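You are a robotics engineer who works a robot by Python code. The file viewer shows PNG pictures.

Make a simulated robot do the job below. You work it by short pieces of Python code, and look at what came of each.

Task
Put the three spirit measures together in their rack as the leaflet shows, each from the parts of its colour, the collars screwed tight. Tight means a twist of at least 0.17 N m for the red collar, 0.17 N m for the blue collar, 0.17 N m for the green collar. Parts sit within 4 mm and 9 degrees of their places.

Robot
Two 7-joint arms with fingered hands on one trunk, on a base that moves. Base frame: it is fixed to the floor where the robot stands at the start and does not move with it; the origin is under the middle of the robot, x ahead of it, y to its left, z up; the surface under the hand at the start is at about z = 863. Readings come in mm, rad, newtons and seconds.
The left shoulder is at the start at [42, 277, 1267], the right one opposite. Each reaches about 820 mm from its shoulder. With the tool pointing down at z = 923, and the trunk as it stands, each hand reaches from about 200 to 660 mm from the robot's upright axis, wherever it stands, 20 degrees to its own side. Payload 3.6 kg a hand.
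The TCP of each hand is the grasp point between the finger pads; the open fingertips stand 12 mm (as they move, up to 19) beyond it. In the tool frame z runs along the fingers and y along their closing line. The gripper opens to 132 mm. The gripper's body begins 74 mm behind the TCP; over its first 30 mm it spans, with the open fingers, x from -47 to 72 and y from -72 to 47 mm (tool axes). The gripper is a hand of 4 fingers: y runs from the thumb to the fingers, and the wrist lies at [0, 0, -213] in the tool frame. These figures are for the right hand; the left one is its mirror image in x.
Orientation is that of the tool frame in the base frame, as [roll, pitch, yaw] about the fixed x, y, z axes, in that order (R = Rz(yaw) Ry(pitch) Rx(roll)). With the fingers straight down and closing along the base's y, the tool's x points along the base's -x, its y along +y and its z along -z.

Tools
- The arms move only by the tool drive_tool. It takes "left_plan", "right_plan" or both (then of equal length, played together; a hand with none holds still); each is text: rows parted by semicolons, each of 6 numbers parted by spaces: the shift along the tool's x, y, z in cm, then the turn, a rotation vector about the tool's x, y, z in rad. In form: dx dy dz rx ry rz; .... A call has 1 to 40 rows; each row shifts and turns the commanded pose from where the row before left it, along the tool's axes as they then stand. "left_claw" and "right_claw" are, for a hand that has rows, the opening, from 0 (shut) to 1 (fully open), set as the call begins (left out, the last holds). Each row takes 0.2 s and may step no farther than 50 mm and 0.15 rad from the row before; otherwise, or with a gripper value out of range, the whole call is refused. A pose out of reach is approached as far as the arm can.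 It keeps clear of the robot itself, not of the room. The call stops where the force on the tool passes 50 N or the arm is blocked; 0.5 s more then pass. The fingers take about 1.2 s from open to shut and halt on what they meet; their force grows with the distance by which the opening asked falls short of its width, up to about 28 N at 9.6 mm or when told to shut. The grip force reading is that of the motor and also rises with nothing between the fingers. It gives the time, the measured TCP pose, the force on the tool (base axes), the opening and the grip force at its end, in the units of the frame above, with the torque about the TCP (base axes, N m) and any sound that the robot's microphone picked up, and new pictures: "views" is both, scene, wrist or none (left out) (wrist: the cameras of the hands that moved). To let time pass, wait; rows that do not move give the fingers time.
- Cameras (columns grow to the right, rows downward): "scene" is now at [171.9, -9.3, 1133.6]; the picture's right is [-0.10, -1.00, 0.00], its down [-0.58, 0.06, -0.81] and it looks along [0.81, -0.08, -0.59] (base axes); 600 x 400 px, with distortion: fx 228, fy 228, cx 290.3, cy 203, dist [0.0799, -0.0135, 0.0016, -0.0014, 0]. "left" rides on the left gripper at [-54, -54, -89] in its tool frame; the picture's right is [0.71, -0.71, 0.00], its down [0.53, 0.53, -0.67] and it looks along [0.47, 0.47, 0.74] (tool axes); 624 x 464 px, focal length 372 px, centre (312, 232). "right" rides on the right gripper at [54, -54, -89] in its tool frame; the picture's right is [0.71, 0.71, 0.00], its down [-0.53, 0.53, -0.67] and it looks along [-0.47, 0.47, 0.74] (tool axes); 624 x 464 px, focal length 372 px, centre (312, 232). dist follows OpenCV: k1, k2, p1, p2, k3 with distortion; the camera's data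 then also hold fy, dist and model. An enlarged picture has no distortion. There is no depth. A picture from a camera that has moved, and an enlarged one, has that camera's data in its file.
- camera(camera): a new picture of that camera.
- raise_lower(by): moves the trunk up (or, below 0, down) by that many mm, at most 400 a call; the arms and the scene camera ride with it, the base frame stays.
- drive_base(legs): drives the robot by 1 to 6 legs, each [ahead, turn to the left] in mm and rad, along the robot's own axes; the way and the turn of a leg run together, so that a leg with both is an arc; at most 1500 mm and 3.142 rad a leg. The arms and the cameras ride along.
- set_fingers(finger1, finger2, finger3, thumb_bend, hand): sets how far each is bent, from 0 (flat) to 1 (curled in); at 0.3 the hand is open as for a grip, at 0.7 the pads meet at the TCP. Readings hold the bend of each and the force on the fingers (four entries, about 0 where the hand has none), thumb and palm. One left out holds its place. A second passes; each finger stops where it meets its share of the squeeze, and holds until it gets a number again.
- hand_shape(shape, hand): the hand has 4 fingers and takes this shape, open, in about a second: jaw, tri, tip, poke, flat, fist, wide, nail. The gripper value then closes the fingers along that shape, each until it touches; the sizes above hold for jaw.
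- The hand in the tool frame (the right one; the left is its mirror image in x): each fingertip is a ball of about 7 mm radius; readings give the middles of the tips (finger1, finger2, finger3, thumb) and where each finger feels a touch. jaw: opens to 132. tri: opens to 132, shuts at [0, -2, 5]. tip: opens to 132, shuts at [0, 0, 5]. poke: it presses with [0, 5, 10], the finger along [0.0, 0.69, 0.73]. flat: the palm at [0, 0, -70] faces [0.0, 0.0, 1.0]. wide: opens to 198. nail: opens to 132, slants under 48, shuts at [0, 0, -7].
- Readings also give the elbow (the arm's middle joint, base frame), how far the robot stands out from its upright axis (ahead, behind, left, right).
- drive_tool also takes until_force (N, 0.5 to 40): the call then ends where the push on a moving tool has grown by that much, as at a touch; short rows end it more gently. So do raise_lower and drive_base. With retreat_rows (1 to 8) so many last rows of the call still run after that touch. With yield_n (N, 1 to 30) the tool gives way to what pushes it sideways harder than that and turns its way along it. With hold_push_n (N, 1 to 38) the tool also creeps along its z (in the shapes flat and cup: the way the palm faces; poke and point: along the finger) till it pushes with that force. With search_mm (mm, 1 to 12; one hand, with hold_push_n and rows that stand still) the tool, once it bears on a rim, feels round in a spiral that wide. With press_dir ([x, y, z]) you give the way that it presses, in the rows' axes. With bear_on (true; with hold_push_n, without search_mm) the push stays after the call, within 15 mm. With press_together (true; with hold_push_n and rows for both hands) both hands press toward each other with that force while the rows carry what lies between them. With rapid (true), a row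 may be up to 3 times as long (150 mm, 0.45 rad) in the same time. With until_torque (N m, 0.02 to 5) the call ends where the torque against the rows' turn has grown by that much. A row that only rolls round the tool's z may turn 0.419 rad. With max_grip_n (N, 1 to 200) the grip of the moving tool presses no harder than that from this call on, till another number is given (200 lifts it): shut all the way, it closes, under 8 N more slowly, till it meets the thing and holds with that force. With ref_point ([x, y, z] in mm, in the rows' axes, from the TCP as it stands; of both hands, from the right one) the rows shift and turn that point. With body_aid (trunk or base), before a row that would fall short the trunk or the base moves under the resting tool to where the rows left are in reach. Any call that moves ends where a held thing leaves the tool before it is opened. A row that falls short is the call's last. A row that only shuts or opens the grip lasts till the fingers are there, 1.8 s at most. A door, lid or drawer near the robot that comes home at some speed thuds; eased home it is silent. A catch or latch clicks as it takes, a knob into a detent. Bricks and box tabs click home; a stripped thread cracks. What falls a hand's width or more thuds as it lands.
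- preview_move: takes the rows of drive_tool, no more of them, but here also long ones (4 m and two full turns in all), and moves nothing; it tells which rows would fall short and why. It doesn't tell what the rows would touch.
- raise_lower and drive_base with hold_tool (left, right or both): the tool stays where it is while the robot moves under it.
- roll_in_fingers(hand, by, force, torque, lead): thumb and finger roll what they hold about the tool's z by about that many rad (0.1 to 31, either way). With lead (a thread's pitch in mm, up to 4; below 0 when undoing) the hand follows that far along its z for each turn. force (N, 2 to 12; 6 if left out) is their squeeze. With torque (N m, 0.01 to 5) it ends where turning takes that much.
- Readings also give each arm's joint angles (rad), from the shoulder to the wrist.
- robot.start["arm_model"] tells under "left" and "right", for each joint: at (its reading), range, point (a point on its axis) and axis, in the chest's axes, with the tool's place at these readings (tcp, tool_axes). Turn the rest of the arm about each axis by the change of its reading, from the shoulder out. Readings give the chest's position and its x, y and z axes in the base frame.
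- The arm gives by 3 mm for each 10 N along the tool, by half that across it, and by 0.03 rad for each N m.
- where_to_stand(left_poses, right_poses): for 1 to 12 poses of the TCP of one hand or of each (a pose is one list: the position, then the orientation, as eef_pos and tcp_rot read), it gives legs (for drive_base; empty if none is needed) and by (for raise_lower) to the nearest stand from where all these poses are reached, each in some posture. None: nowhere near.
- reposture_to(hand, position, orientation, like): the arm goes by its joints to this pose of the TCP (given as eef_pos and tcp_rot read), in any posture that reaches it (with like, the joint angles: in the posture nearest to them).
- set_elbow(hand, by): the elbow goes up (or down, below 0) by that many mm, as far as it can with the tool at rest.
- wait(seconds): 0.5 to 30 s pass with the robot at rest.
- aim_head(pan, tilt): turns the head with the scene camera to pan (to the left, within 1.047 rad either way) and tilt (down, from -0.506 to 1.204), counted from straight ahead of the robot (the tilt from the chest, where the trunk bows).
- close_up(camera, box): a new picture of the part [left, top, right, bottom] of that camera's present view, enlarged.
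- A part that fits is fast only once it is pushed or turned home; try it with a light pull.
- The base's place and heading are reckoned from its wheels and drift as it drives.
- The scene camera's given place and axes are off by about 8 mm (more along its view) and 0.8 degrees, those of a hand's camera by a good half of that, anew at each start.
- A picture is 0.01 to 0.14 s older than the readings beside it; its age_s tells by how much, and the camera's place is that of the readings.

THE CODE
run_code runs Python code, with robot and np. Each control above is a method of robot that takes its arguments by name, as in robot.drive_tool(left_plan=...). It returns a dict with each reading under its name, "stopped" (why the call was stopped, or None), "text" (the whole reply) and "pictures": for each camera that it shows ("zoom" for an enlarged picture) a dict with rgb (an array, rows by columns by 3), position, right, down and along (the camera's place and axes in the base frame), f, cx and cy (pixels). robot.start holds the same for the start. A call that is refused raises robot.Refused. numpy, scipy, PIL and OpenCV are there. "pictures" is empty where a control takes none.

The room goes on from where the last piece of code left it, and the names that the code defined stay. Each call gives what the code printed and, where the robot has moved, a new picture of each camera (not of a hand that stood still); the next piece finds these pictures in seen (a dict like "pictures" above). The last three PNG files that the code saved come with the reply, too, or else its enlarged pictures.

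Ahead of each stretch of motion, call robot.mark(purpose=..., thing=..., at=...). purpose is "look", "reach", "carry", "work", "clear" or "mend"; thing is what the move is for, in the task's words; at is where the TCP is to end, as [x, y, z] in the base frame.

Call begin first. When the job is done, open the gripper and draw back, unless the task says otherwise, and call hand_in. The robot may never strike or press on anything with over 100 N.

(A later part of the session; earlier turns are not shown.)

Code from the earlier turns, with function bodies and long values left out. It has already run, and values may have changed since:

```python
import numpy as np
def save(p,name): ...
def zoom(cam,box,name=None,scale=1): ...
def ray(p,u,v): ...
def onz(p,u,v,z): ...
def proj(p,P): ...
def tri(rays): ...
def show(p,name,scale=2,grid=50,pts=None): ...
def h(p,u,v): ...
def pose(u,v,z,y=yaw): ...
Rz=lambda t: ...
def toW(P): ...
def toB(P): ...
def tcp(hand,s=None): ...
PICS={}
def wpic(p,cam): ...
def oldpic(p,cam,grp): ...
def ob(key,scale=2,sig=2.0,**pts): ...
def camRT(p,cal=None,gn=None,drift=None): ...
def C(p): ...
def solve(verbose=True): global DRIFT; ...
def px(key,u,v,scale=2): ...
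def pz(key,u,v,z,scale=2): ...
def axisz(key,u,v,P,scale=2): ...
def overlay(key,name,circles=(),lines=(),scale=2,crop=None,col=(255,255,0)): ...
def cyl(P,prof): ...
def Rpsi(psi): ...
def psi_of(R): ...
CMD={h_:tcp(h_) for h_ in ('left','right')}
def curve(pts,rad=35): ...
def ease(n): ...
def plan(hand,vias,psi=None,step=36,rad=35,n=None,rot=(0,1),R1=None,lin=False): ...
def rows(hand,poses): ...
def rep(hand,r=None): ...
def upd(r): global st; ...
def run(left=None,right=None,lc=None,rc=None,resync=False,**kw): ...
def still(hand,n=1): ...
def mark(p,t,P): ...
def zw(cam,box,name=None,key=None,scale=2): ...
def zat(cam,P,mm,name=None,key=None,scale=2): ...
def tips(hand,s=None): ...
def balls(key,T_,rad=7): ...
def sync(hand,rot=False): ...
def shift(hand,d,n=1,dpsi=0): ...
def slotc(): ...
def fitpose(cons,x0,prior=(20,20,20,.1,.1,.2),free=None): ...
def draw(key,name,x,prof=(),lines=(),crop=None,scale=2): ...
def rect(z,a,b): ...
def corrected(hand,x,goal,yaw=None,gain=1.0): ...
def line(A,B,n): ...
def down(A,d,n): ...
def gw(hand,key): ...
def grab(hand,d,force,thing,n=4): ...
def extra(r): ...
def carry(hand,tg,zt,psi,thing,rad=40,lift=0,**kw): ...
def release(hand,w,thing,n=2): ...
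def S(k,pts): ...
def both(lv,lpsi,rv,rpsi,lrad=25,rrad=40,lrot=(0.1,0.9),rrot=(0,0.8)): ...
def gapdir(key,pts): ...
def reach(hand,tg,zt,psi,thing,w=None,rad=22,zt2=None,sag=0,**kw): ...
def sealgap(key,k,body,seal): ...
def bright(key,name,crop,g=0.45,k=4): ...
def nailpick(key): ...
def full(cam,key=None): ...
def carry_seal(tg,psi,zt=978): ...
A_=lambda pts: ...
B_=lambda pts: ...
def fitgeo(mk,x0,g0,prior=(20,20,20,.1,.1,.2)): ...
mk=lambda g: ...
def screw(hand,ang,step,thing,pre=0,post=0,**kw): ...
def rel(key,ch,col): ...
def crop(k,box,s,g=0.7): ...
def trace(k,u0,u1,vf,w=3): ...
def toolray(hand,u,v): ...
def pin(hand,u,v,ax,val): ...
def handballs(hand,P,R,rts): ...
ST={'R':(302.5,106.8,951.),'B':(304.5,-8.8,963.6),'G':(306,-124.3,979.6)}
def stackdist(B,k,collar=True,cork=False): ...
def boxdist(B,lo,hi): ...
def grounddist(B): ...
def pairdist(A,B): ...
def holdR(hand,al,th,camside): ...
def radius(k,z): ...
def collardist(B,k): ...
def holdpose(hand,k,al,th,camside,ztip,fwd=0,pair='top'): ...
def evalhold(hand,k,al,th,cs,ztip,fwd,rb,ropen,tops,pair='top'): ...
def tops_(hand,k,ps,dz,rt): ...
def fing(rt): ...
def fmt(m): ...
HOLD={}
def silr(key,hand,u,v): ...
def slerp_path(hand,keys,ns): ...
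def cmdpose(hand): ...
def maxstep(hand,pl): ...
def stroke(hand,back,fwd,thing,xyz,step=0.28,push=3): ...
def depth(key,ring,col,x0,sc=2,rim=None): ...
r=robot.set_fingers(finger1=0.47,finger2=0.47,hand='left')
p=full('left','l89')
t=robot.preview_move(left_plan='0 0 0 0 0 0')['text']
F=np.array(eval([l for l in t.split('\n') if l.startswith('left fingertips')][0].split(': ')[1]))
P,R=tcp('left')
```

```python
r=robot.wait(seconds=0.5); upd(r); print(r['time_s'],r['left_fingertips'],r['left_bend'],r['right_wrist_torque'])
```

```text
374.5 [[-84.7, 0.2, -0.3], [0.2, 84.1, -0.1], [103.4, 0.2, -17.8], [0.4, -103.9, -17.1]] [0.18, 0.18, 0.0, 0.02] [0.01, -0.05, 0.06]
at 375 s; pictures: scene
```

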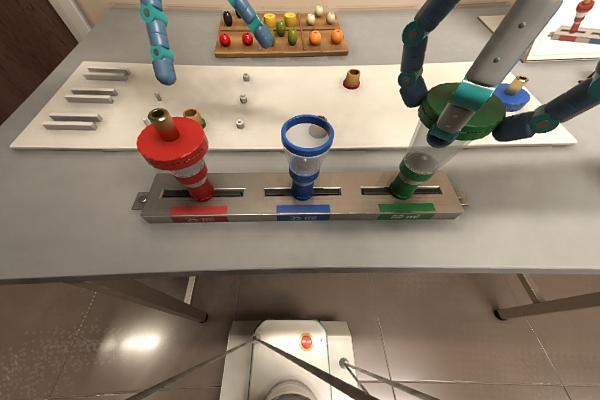

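```python
def check(hand,pl,rts,other):
    oh='right' if hand=='left' else 'left'; T=handballs(oh,*tcp(oh),other)[0]; m={}
    for P,R in pl:
        B,lab=handballs(hand,P,R,rts)
        for key,dv in [('ground',grounddist(B)),('hand',pairdist(B,T).min(1))]+[(k,stackdist(B,k,collar=COL[k])) for k in ST]:
            i=np.argmin(dv)
            if key not in m or dv[i]<m[key][0]: m[key]=(float(dv[i]),str(lab[i]))
    print(fmt(m))
COL={'R':True,'G':True,'B':False}
ST['G']=(307,-124.2,981.)
P,R,act,rt=holdpose('left','G',40,3,1,944,-2,'bot'); HOLD['G']=(P,R); PG,RG=P,R
M=(np.array([376,-60,995.]),holdR('left',40,15,1)[0])
a=line(CMD['left'],M,13)
check('left',a,[80,80,105,105],[30]*4)
pv=robot.preview_move(left_plan=rows('left',a+line(M,(PG-32*RG[:,2],RG),1)+[(PG,RG)]))['text']; print(pv)
assert 'every row is in reach' in pv
mark('reach','green chamber',PG)
r=run(left=a); print(r['left_fingertips'],r['left_bend'])
```

```text
ground 57(f1_2) hand 57(f3_2) R 33(f1_2) B 16(f1_2) G 89(f0_2)
every row is in reach
left fingertips at the last pose, as now bent (base frame): [[535.0, -147.0, 908.0], [496.0, -35.0, 907.0], [502.0, -18.0, 1041.0], [550.0, -157.0, 1041.0]]
left t=378.4 tcp [379.16 -60.12 994.5 ] psi -35.6 tilt [-42.41 -35.52] err [ 3.16 -0.12 -0.5 ] F [ 0.23 -0.88 -0.2 ] Tq [0.0, 0.02, -0.01] w 105.9 g 0.1 ff [0.1, 0.0, 0.0, 0.0, 0.1, 0.1] q7 -1.154
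[[-53.8, 0.4, 6.9], [-0.3, 73.7, 5.0], [103.4, 0.2, -17.8], [0.6, -105.4, -19.1]] [0.41, 0.29, 0.0, 0.02]
at 378 s; pictures: scene, left
```

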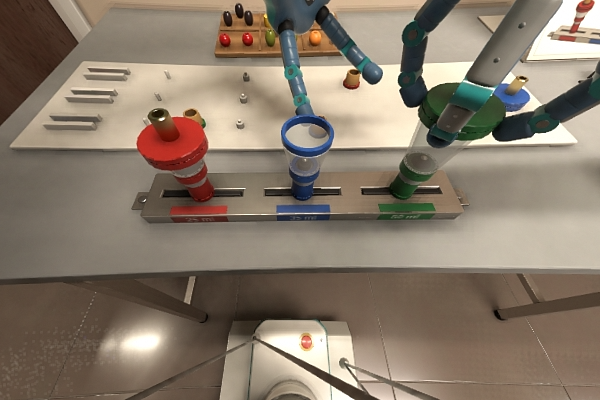

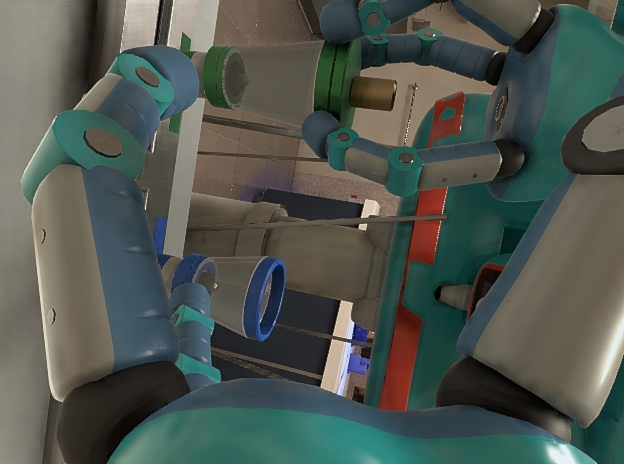

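```python
r=robot.set_fingers(finger1=0.47,finger2=0.47,hand='left'); upd(r); print(r['time_s'],r['left_fingertips'],r['left_bend'],r['left_finger forces'])
print([l for l in r['text'].split('\n') if ':' not in l[:25]])
```

```text
379.7 [[-46.8, -0.3, 6.5], [0.1, 69.1, 7.2], [103.4, 0.2, -17.8], [0.6, -105.4, -19.1]] [0.45, 0.32, 0.0, 0.02] [0.1, 0.1, 0.0, 0.1, 0.0, 0.0]
['trunk travel left (down, up): [-528.0, 148.0]']
at 380 s; pictures: scene, left
```

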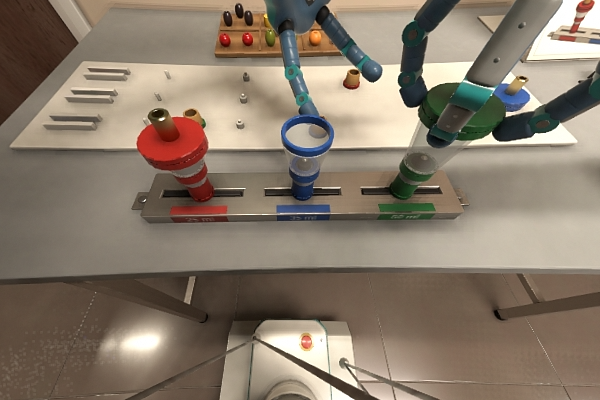

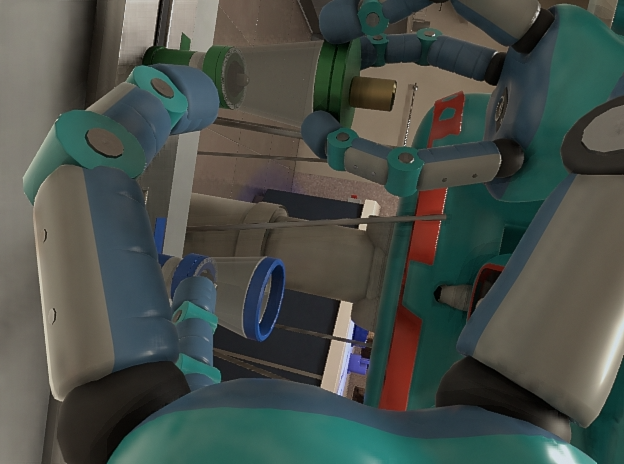

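```python
PRE=(PG-32*RG[:,2],RG)
a=line(CMD['left'],PRE,10)
check('left',a,[46,69,105,105],[30]*4)
r=run(left=a); print(r['left_fingertips'],r['left_bend'],r['left_joint angles'],r['chest position'] if 'chest position' in r else '')
p=full('left','l90'); show(p,'a.png',2)
zat('scene',np.array([315,-115,965]),110,'b.png','s90',2)
```

```text
ground 32(f1_1) hand 27(f2_0) R 92(f1_1) B 9(f1_1) G 22(f0_2)
left t=382.2 tcp [335.97 -98.82 967.9 ] psi -47.4 tilt [-44.06 -36.5 ] err [ 0.06  1.12 -1.14] F [-0.15 -0.16 -0.3 ] Tq [0.04, 0.01, 0.03] w 101.1 g 0.0 ff [0.0, 0.0, 0.0, 0.1, 0.0, 0.1] q7 -1.236
[[-45.6, 0.7, 6.0], [0.2, 60.3, 8.1], [103.4, 0.2, -17.8], [0.6, -105.4, -19.1]] [0.47, 0.38, 0.0, 0.02] [1.124, 0.031, -1.436, 0.611, -0.321, 1.585, -1.236] [265.8, 128.8, 1251.8]
at 382 s; pictures: scene, left, a.png, b.png
```

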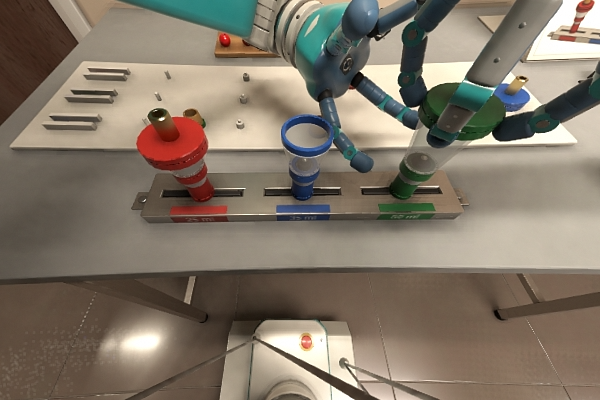

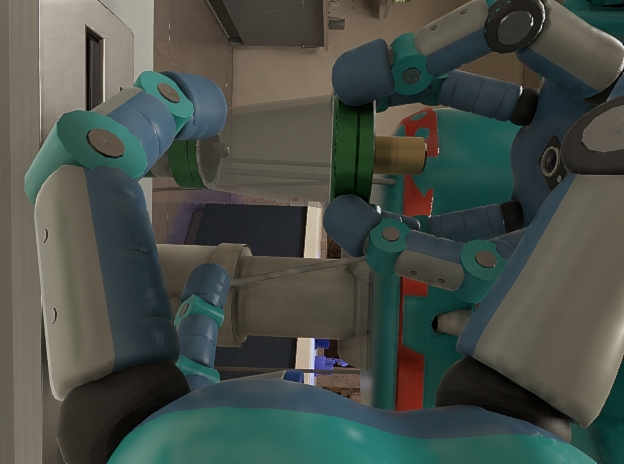

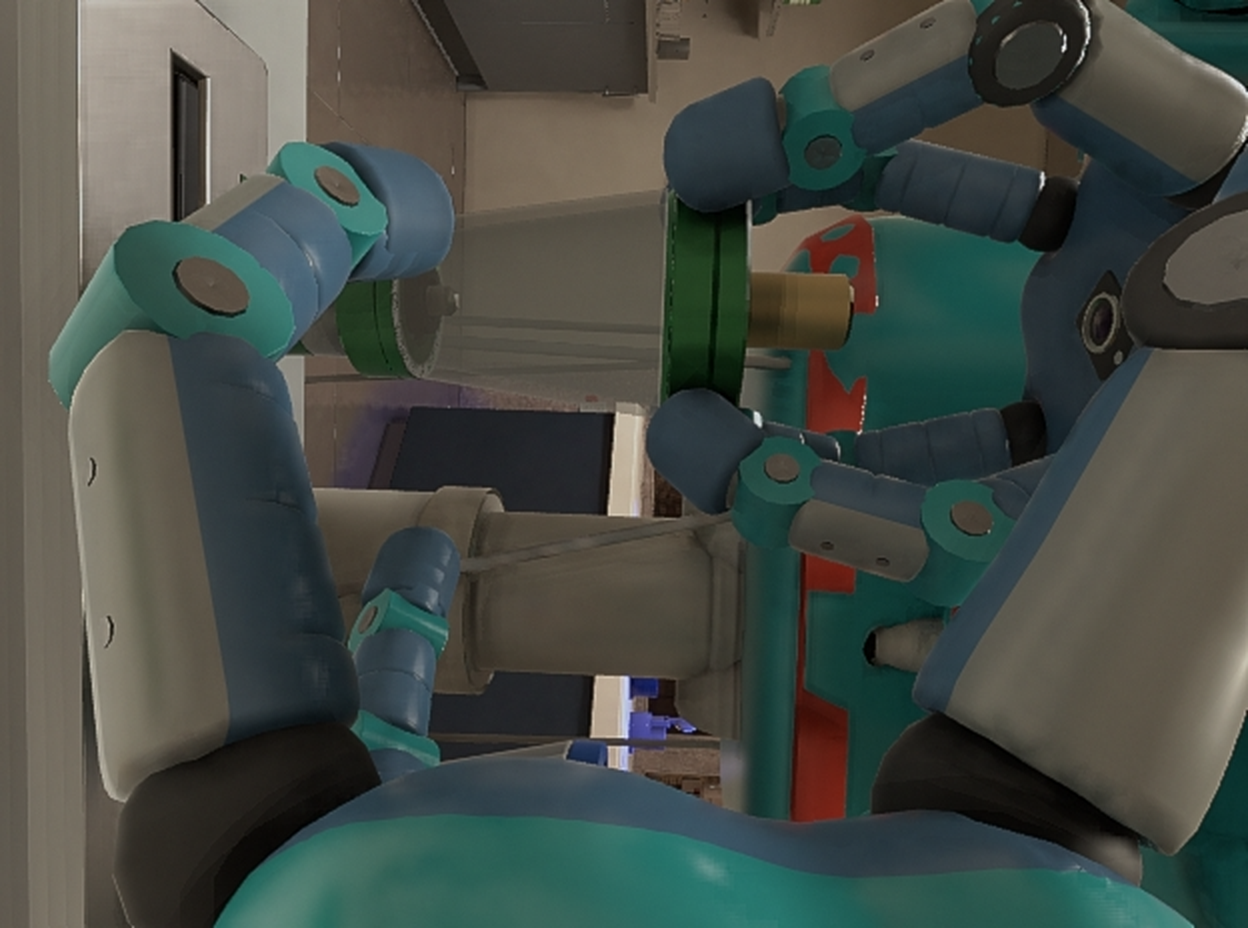

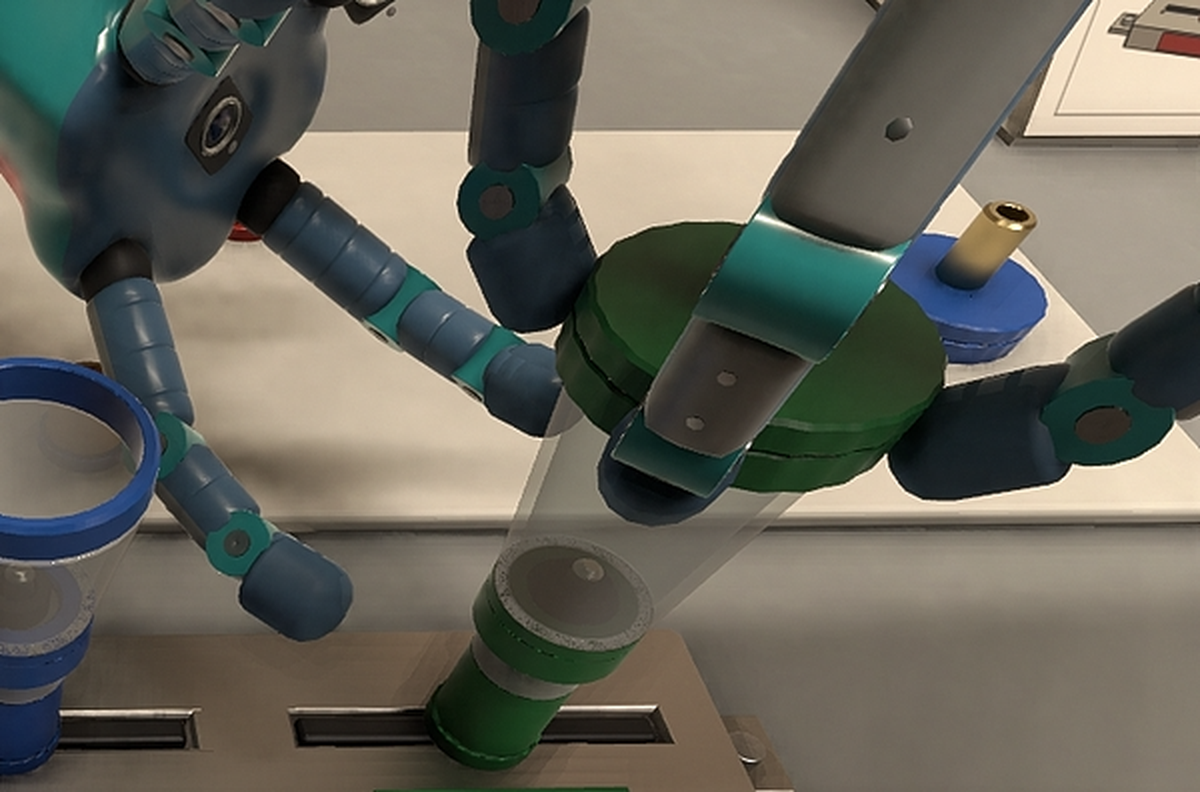

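```python
x=fitpose([('l90','c',(0,26.2),[(668,230),(665,300),(662,380)]),('l90','c',(34,7),[(848,275),(846,349)]),('l90','c',(-52,15.9),[(415,380),(391,310)]),('l90','c',(-63,15.9),[(338,315),(358,372)]),('l90','c',(13,25.5),[(750,230),(745,380)])],[307,-124.2,974,0,0,0],prior=(3,3,3,.02,.02,.1))
print(tips('left')); print(pz('s90',305,592,tips('left')[1][2]))
R_,t_=camRT(PICS['l90']); P,R=tcp('left'); print(gw('left','l90'),P+5*R[:,2])
draw('l90','a.png',x,prof=[(0,26.2),(13,25.5),(34,7),(-52,15.9),(-63,15.9)],crop=(250,100,950,500))
```

```text
pose [ 301.61 -126.99  976.55] deg [ 0.08 -0.77 -1.42] res mm [-0.77 -0.74 -0.86 -0.83 -1.42  0.26  0.12 -0.86 -0.48  0.66 -0.01]
[[ 353.04 -126.17  935.09]
 [ 304.33  -69.81  924.78]
 [ 299.74  -33.14 1041.26]
 [ 394.62 -145.88 1044.19]]
[304.23 -67.16 924.78]
[ 328.8  -104.52  969.07] [ 332.13 -102.01  967.64]
at 382 s; pictures: a.png
```

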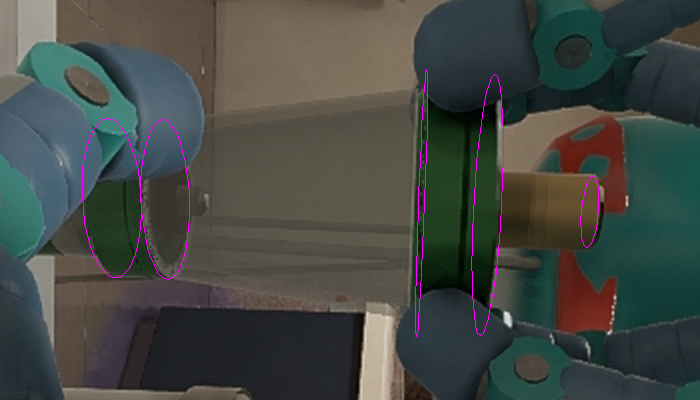

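```python
a=line(CMD['left'],(PG+1*RG[:,2],RG),9)
check('left',a,[45.6,56,105,105],[30]*4)
r=run(left=a,until_force=5,max_grip_n=14); print(r['left_fingertips'],r['left_bend'])
r=robot.set_fingers(finger1=0.51,finger2=0.51,hand='left'); upd(r); print(r['time_s'],r['left_fingertips'],r['left_bend'],r['left_finger forces'])
p=full('left','l91'); show(p,'a.png',1.5)
zat('scene',np.array([310,-120,950]),80,'b.png','s91',1.5)
```

```text
ground 38(f1_1) hand 7(f3_1) R 103(palm) B 19(f1_0) G 8(f0_2)
left t=384.5 tcp [ 312.26 -121.49  964.5 ] psi -47.3 tilt [-44.04 -36.52] err [ 1.6  -0.36 -2.81] F [ 1.01 -0.69  0.3 ] Tq [0.01, 0.01, -0.01] w 101.2 g 0.0 ff [0.1, 0.1, 0.0, 0.0, 0.0, 0.0] q7 -1.213
[[-45.6, 0.7, 6.0], [-0.2, 45.0, 5.3], [103.4, 0.2, -17.8], [0.6, -105.4, -19.1]] [0.47, 0.47, 0.0, 0.02]
385.8 [[-38.2, -0.2, 6.2], [0.0, 37.4, 4.8], [103.4, 0.2, -17.8], [0.6, -105.4, -19.1]] [0.51, 0.51, 0.0, 0.02] [0.0, 0.0, 0.0, 0.0, 0.0, 0.0]
at 386 s; pictures: scene, left, a.png, b.png
```

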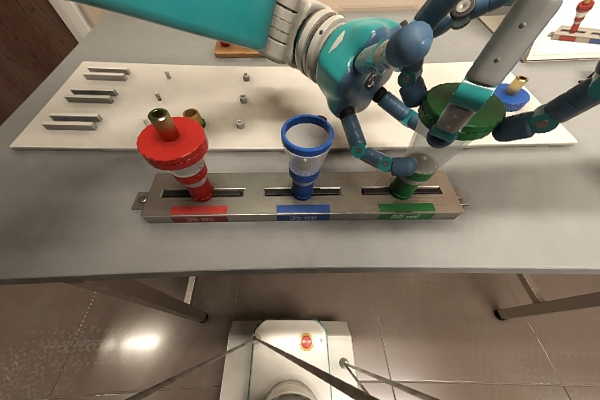

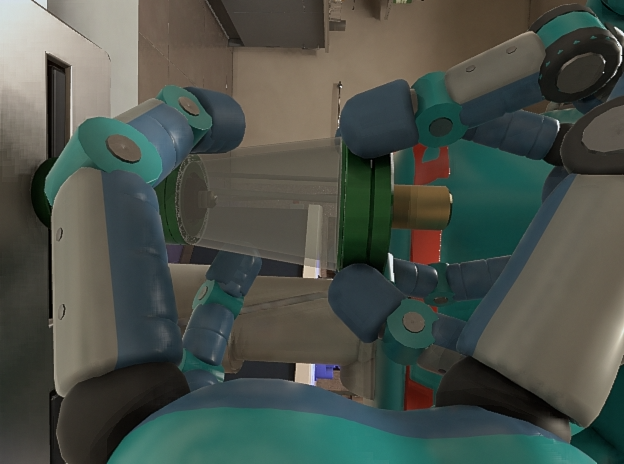

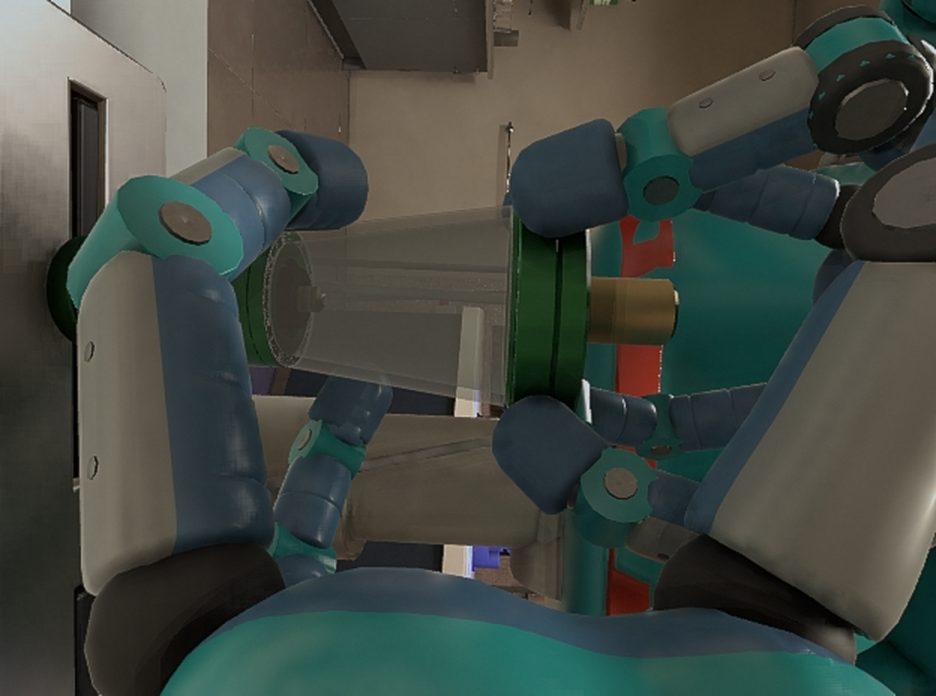

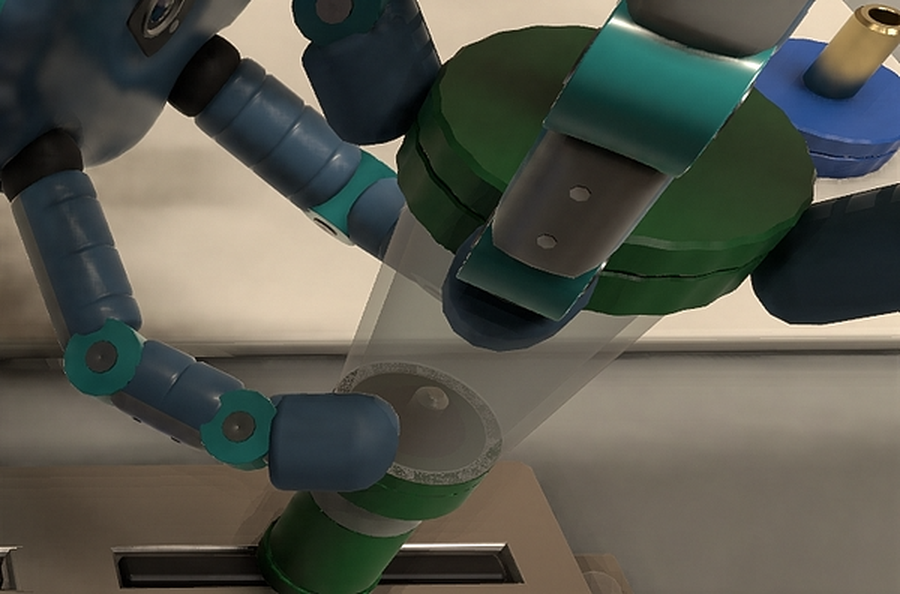

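```python
mark('work','green chamber',tcp('left')[0])
r=robot.set_fingers(finger1=0.66,finger2=0.66,hand='left'); upd(r); print(r['time_s'],r['left_fingertips'],r['left_bend'],r['left_finger forces'],r.get('left_touch'))
rep('left'); rep('right')
```

```text
387.1 [[-32.2, 0.6, 9.9], [0.0, 33.0, 9.1], [103.4, 0.2, -17.8], [0.6, -105.4, -19.1]] [0.54, 0.53, 0.0, 0.02] [2.6, 3.1, 0.1, 0.0, 0.0, 0.0] [[-27.4, 2.6, 9.1], [-3.0, 29.3, 9.8], None, None]
left t=387.1 tcp [ 311.97 -120.42  965.9 ] psi -47.1 tilt [-44.   -36.56] err [ 1.3   0.7  -1.41] F [2.69 3.05 0.  ] Tq [0.02, -0.07, -0.05] w 98.2 g 3.1 ff [2.6, 3.1, 0.1, 0.0, 0.0, 0.0] q7 -1.213
right t=387.1 tcp [ 307.09 -124.2   985.7 ] psi 51.4 tilt [-0.51 -0.4 ] err [-0.34 -0.24 -0.3 ] F [-2.  -1.5  2.2] Tq [0.0, 0.01, 0.03] w 50.7 g 4.4 ff [4.3, 4.4, 4.1, 0.0, 4.6, 0.0] q7 2.339
at 387 s; pictures: scene
```

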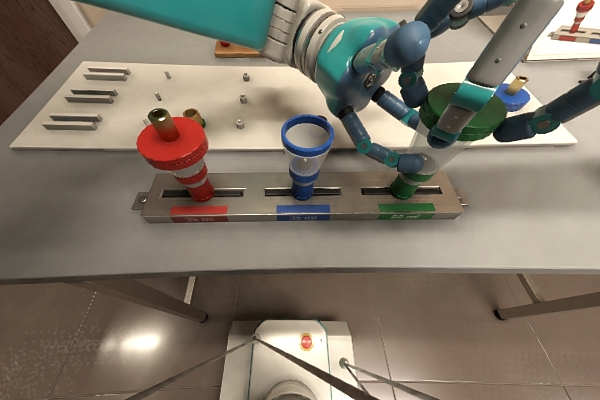

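```python
mark('work','green collar',tcp('right')[0])
r=robot.drive_tool(right_plan='0 0 0 0 0 0; 0 0 0 0 0 0; 0 0 0 0 0 0; 0 0 0 0 0 0; 0 0 0 0 0 0',max_grip_n=12); upd(r)
print(r['time_s'],r['left_fingertips'],r['left_bend'],r['left_finger forces'],r.get('left_touch'))
rep('left'); rep('right')
p=full('left','l92'); show(p,'a.png',1.5)
```

```text
388.6 [[-31.3, 0.2, 10.5], [0.0, 33.0, 9.1], [103.4, 0.2, -17.8], [0.6, -105.4, -19.1]] [0.54, 0.53, 0.0, 0.02] [2.8, 3.0, 0.0, 0.0, 0.0, 0.0] [[-27.3, 3.0, 8.9], [-3.4, 29.3, 9.6], None, None]
left t=388.6 tcp [ 312.04 -120.61  965.9 ] psi -47.2 tilt [-43.93 -36.66] err [ 1.37  0.51 -1.41] F [ 2.1   2.08 -0.1 ] Tq [0.03, -0.09, -0.01] w 98.2 g 3.4 ff [2.8, 3.0, 0.0, 0.0, 0.0, 0.0] q7 -1.21
right t=388.6 tcp [ 307.18 -124.16  985.5 ] psi 51.4 tilt [-0.51 -0.4 ] err [-0.25 -0.2  -0.5 ] F [-1.45 -0.98  2.1 ] Tq [0.01, 0.01, 0.05] w 50.3 g 11.5 ff [10.2, 10.3, 9.6, 0.1, 10.6, 0.1] q7 2.339
at 389 s; pictures: scene, a.png
```

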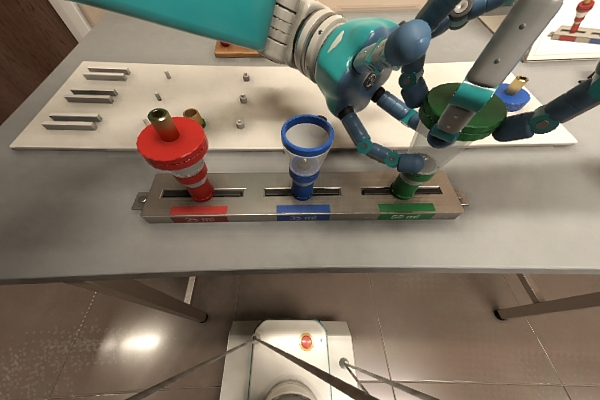

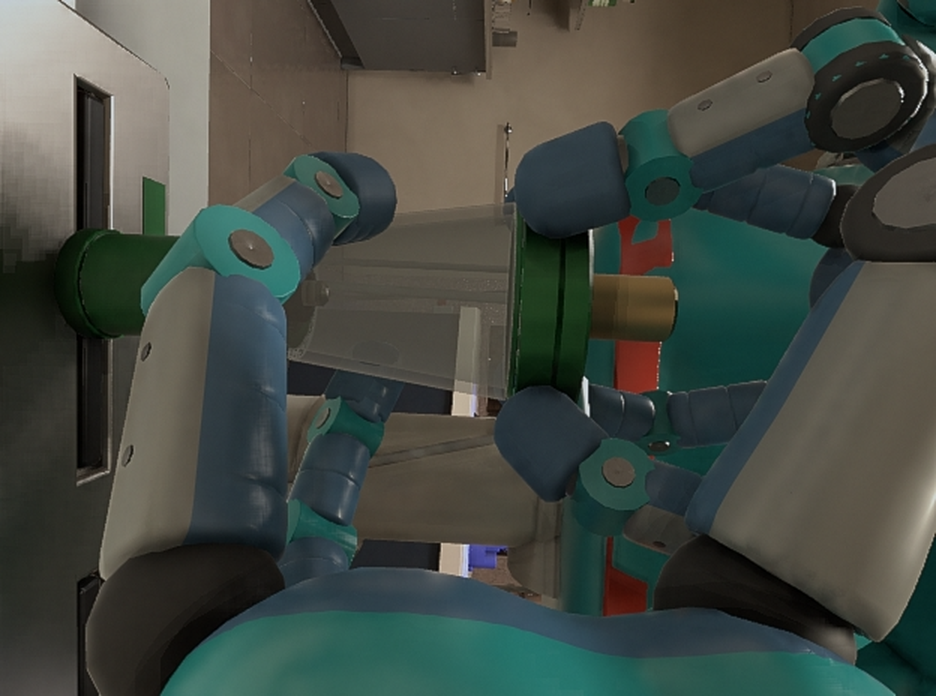

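```python
r=robot.drive_tool(left_plan='0 0 0 0 0 0',max_grip_n=200); upd(r); print(r['left_finger forces'],r['left_shape'])
r=robot.set_fingers(finger1=0.7,finger2=0.7,hand='left'); upd(r); print(r['time_s'],r['left_fingertips'],r['left_bend'],r['left_finger forces'],r.get('left_touch'))
rep('left'); rep('right')
```

```text
[2.8, 3.0, 0.0, 0.0, 0.0, 0.0] fingers
389.8 [[-29.4, 0.6, 9.2], [0.1, 32.3, 8.7], [103.4, 0.2, -17.8], [0.6, -105.4, -19.1]] [0.54, 0.54, 0.0, 0.02] [8.5, 8.1, 0.1, 0.0, 0.1, 0.0] [[-26.7, 2.8, 8.3], [-1.1, 29.4, 10.3], None, None]
left t=389.8 tcp [ 311.85 -120.68  965.4 ] psi -47.2 tilt [-43.96 -36.63] err [ 1.19  0.44 -1.91] F [2.61 0.45 0.3 ] Tq [0.01, -0.08, -0.02] w 97.8 g 8.1 ff [8.5, 8.1, 0.1, 0.0, 0.1, 0.0] q7 -1.21
right t=389.8 tcp [ 307.18 -124.16  985.6 ] psi 51.4 tilt [-0.51 -0.4 ] err [-0.25 -0.2  -0.4 ] F [-1.56 -1.23  1.8 ] Tq [0.0, 0.02, 0.06] w 50.3 g 12.1 ff [10.2, 10.5, 9.6, 0.0, 10.6, 0.1] q7 2.339
at 390 s; pictures: scene
```

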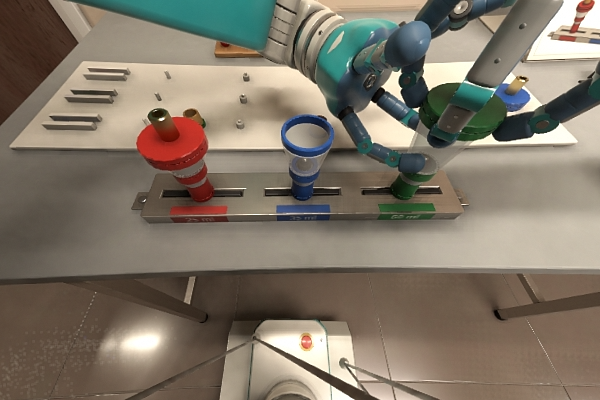

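```python
r=screw('right',0.42,0.021,'green collar',until_torque=0.21)
rep('left'); print(r['left_finger forces'],r['left_fingertips'],r.get('left_touch'))
print([l for l in r['text'].split('\n') if 'heard' in l or 'stopped' in l])
```

```text
right t=395.9 tcp [ 306.99 -124.23  985.5 ] psi 35.0 tilt [-0.49 -0.3 ] err [0. 0. 0.] F [-0.75 -0.28  2.  ] Tq [0.02, -0.04, 0.18] w 50.2 g 12.1 ff [10.1, 11.0, 10.0, 0.1, 10.8, 0.0] q7 2.615
STOPPED: stopped in row 15 (right hand): the torque grew by the amount asked; the commanded pose is now the measured one
dq7 0.276 dP [-0.19 -0.07 -0.1 ] []
left t=395.9 tcp [ 313.67 -120.42  964.5 ] psi -47.8 tilt [-44.36 -36.13] err [ 3.01  0.71 -2.81] F [1.86 0.17 0.8 ] Tq [-0.05, -0.07, -0.16] w 97.8 g 10.0 ff [9.8, 8.8, 0.0, 0.0, 0.0, 0.0] q7 -1.215
STOPPED: stopped in row 15 (right hand): the torque grew by the amount asked; the commanded pose is now the measured one
[9.8, 8.8, 0.0, 0.0, 0.0, 0.0] [[-31.7, -0.3, 9.6], [0.1, 32.3, 8.7], [103.4, 0.2, -17.8], [0.6, -105.4, -19.1]] [[-27.7, 1.4, 9.6], [-2.2, 27.6, 10.6], None, None]
['stopped in row 15 (right hand): the torque grew by the amount asked; the commanded pose is now the measured one']
at 396 s; pictures: scene, right
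```

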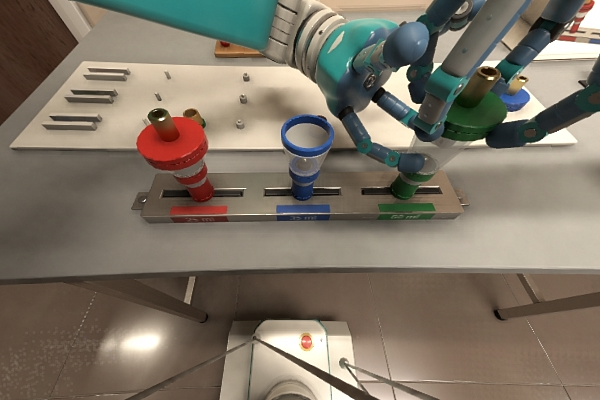

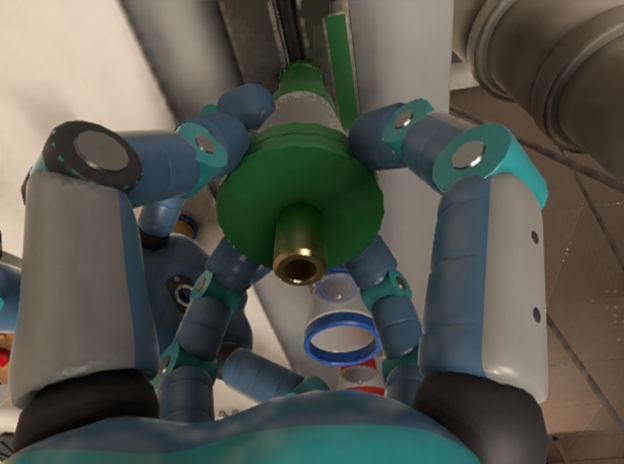

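```python
r=screw('right',0.18,0.018,'green collar',until_torque=0.12)
rep('left'); print(r['left_finger forces'])
print([l for l in r['text'].split('\n') if 'heard' in l or 'stopped' in l])
```

```text
right t=398.5 tcp [ 306.07 -124.9   985.6 ] psi 30.7 tilt [-0.62 -0.19] err [0. 0. 0.] F [-0.51  0.77  0.6 ] Tq [-0.01, -0.05, 0.23] w 50.2 g 12.6 ff [9.5, 11.4, 10.1, 0.0, 10.8, 0.0] q7 2.684
STOPPED: stopped in row 6 (right hand): the torque grew by the amount asked; the commanded pose is now the measured one
dq7 0.069 dP [-0.92 -0.67  0.1 ] []
left t=398.5 tcp [ 313.29 -120.24  964.3 ] psi -48.2 tilt [-44.59 -35.85] err [ 2.62  0.88 -3.01] F [ 1.29 -0.58  0.  ] Tq [-0.06, -0.03, -0.15] w 97.9 g 10.1 ff [10.4, 9.2, 0.1, 0.0, 0.0, 0.0] q7 -1.218
STOPPED: stopped in row 6 (right hand): the torque grew by the amount asked; the commanded pose is now the measured one
[10.4, 9.2, 0.1, 0.0, 0.0, 0.0]
['stopped in row 6 (right hand): the torque grew by the amount asked; the commanded pose is now the measured one']
at 398 s; pictures: scene, right
```

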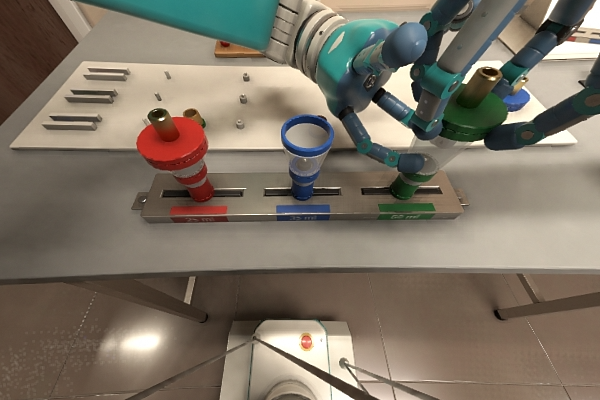

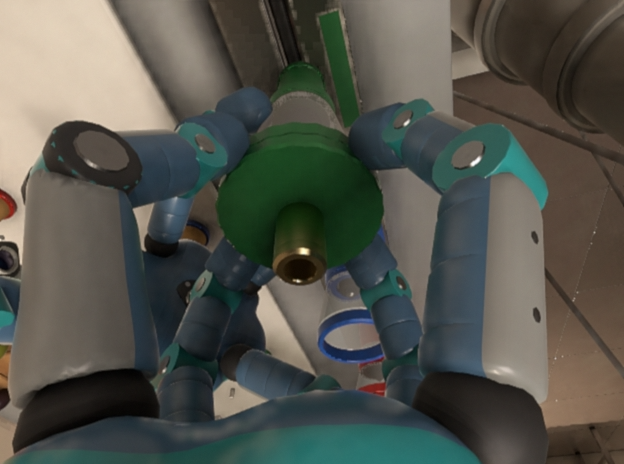

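```python
def check2(a,b,lr,rr):
    m={}
    for (Pa,Ra),(Pb,Rb) in zip(a,b):
        A,la=handballs('left',Pa,Ra,lr); B,lb=handballs('right',Pb,Rb,rr)
        L=[('hands',pairdist(A,B).min(1),la),('Lground',grounddist(A),la),('Rground',grounddist(B),lb)]
        L+=[('L'+k,stackdist(A,k,collar=COL[k]),la) for k in ST]+[('R'+k,stackdist(B,k,collar=COL[k]),lb) for k in ST]
        for key,dv,lab in L:
            i=np.argmin(dv)
            if key not in m or dv[i]<m[key][0]: m[key]=(float(dv[i]),str(lab[i]))
    print(fmt(m))
sync('right',rot=True)
r=release('right',68,'green collar',n=1)
mark('clear','green chamber',PRE[0])
r=robot.set_fingers(finger1=0.47,finger2=0.47,hand='left'); upd(r); print(r['time_s'],r['left_fingertips'],r['left_finger forces'])
ST['B']=(304.5,-8.8,963.8)
PB,RB,_,_=holdpose('left','B',40,2,1,928,-2,'bot'); HOLD['B']=(PB,RB)
CMD['left']=(cmdpose('left'),CMD['left'][1]); CMD['right']=(cmdpose('right'),CMD['right'][1])
R12=holdR('left',40,12,1)[0]; WB=(np.array([368,42,972.]),R12)
a=slerp_path('left',[(PG-34*RG[:,2],RG),(np.array([378,-52,985.]),R12),(np.array([385,10,980.]),R12),WB],[3,4,4,3])
Pr=CMD['right'][0]
b=plan('right',[[Pr[0],Pr[1],1036],[318,-235,1030],[482,-323,985],[482,-323,914]],psi=135,rad=30,rot=(0.22,0.92))
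n=max(len(a),len(b)); a=a+[a[-1]]*(n-len(a)); print(n,len(b),maxstep('left',a),maxstep('right',b))
check2(a,b,[45,45,105,105],[40]*4)
print(robot.preview_move(left_plan=rows('left',a),right_plan=rows('right',b))['text'])
```

```text
right t=399.8 tcp [ 306.18 -125.18  985.1 ] psi 30.2 tilt [-0.6  -0.11] err [ 0.11 -0.28 -0.5 ] F [0.11 1.11 0.6 ] Tq [0.04, -0.02, -0.02] w 67.0 g 0.0 ff [0.0, 0.0, 0.1, 0.1, 0.0, 0.0] q7 2.69
401.0 [[-43.9, -0.4, 5.2], [0.1, 44.2, 6.1], [103.4, 0.2, -17.8], [0.6, -105.4, -19.1]] [0.1, 0.0, 0.0, 0.0, 0.1, 0.0]
21 21 (np.float64(15.956020494903596), 0.039269908169872414) (np.float64(21.066503816544184), 0.13681510737611088)
hands 14(f2_2) Lground 40(f1_0) Rground 36(f0_2) LR 24(f1_1) LB 19(f1_1) LG 10(f1_2) RR 160(f1_1) RB 57(f1_1) RG 5(f2_2)
every row is in reach
left fingertips at the last pose, as now bent (base frame): [[635.0, 9.0, 940.0], [616.0, 68.0, 940.0], [604.0, 109.0, 1048.0], [651.0, -31.0, 1049.0]]
right fingertips at the last pose, as now bent (base frame): [[615.0, -379.0, 909.0], [562.0, -359.0, 909.0], [582.0, -305.0, 908.0], [636.0, -326.0, 909.0]]
at 401 s; pictures: scene, right, left
```

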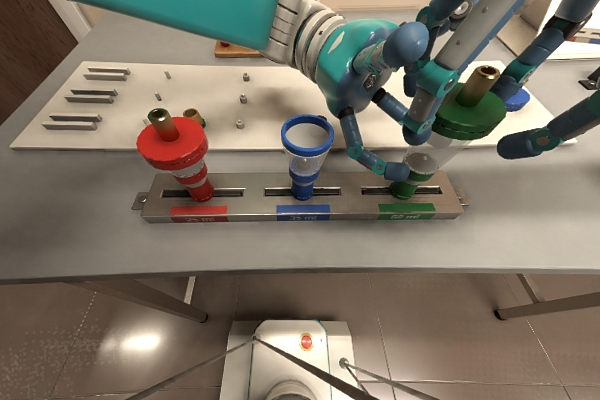

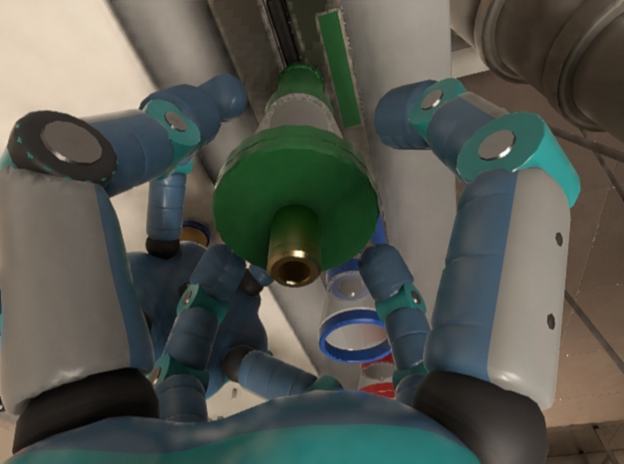

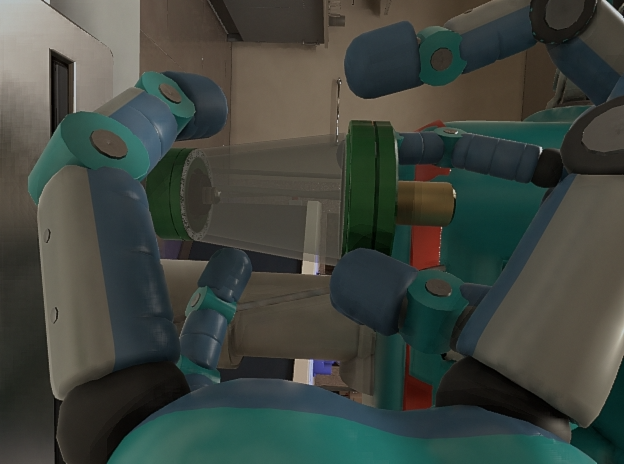

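```python
mark('reach','blue collar',b[-1][0])
r=run(left=a,right=b)
zat('right',np.array([482,-323,885]),48,'a.png','r93',2)
print(gw('right','r93'))
```

```text
left t=405.6 tcp [372.07  42.2  971.8 ] psi -38.7 tilt [-43.25 -35.57] err [ 4.07  0.2  -0.2 ] F [-0.14  0.37  0.9 ] Tq [0.01, -0.01, -0.03] w 101.4 g 0.0 ff [0.2, 0.0, 0.0, 0.1, 0.1, 0.0] q7 -1.229
right t=405.6 tcp [ 479.26 -324.72  914.  ] psi 134.8 tilt [ 0.06 -0.02] err [-2.74 -1.72  0.  ] F [ 0.76 -0.03  0.  ] Tq [0.01, 0.02, 0.01] w 67.9 g 0.1 ff [0.1, 0.0, 0.0, 0.1, 0.0, 0.1] q7 -0.028
[ 481.09 -326.87  908.35]
at 406 s; pictures: scene, right, left, a.png
```

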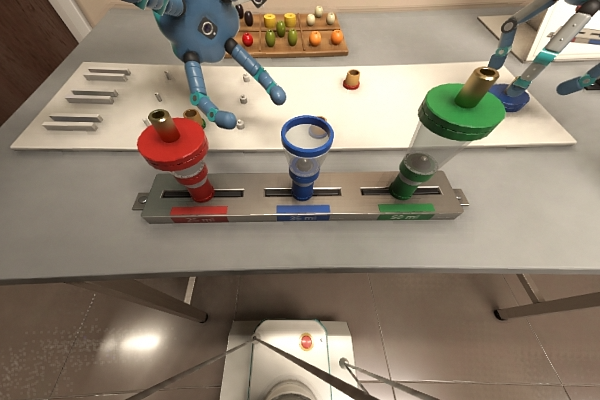

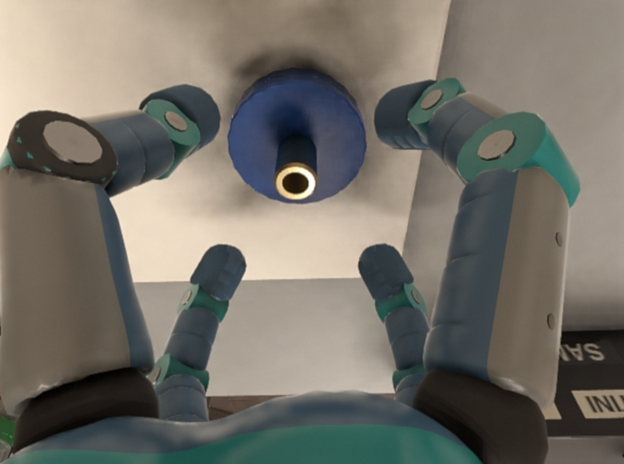

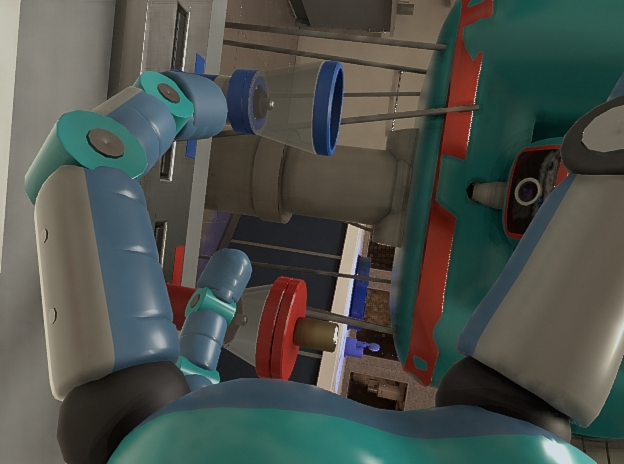

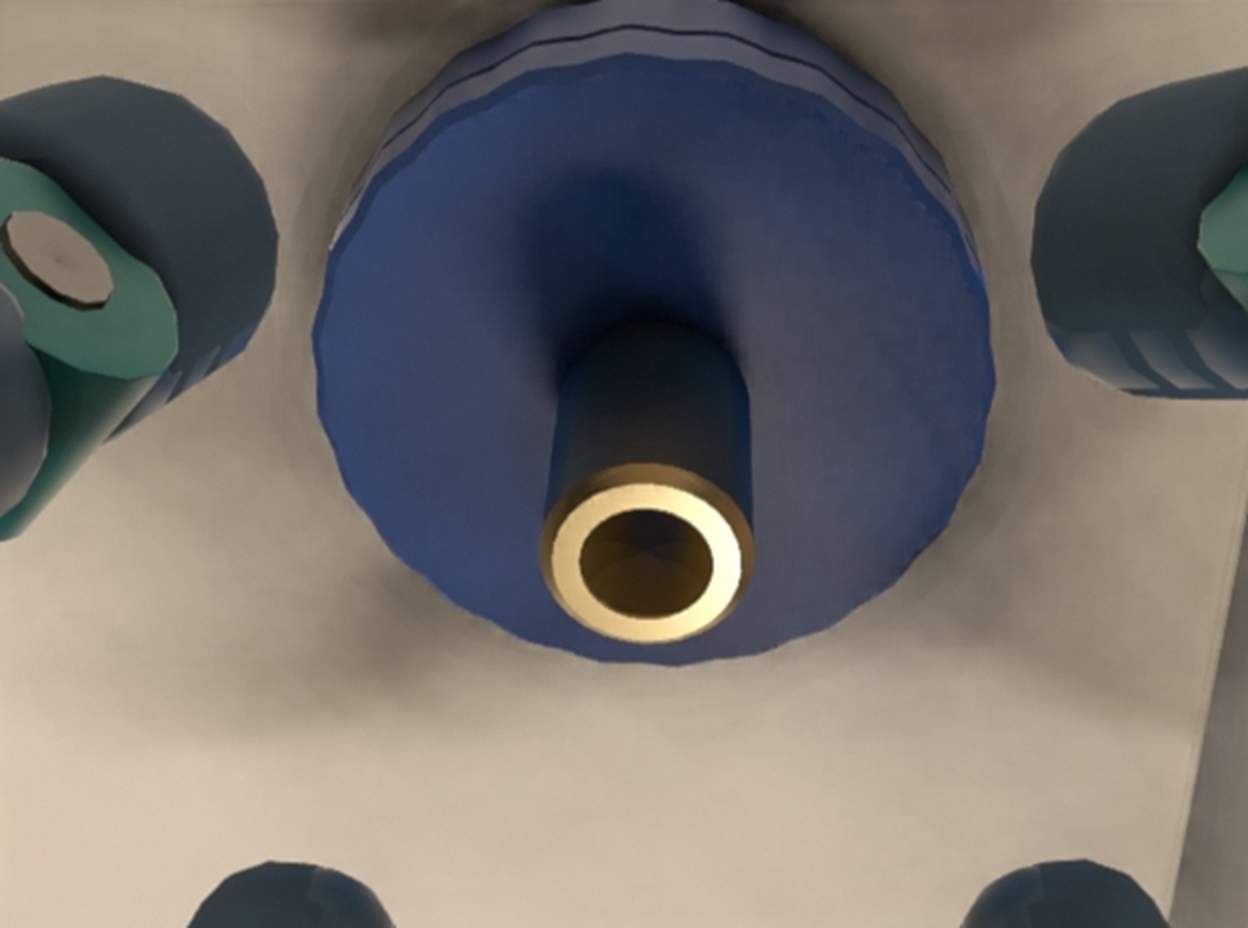

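```python
xk=fitpose([('r93','c',(12,26.2),[(312,340),(997,380),(670,666),(630,54)]),('r93','c',(34.5,4.4),[(580,563),(713,563),(647,509),(647,618)]),('r93','c',(33.5,7),[(541,555),(754,555),(647,463)])],[482,-323,866.6,0,0,0],prior=(20,20,1,.003,.003,.1))
d=xk[:3]-gw('right','r93'); print(d)
b=shift('right',[d[0]-0.3,d[1]+0.2,-31.5],3)
mark('reach','blue collar',b[-1][0])
r=run(right=b,rc=64)
zat('right',np.array([482,-323,885]),48,'a.png','r94',1.5); print(gw('right','r94'))
```

```text
pose [ 485.67 -325.43  869.24] deg [-0.03  0.04  0.86] res mm [ 0.05  0.14 -0.   -0.12  0.2   0.11 -0.04  0.18  0.36  0.37  0.31]
[  4.58   1.44 -39.11]
right t=406.5 tcp [ 485.02 -324.68  882.3 ] psi 134.8 tilt [ 0.06 -0.02] err [-1.27 -3.31 -0.2 ] F [ 0.73 -0.79  1.  ] Tq [-0.01, -0.05, -0.02] w 64.1 g 0.0 ff [0.0, 0.1, 0.1, 0.0, 0.0, 0.0] q7 -0.058
[ 484.14 -326.19  876.27]
at 407 s; pictures: scene, right, a.png
```

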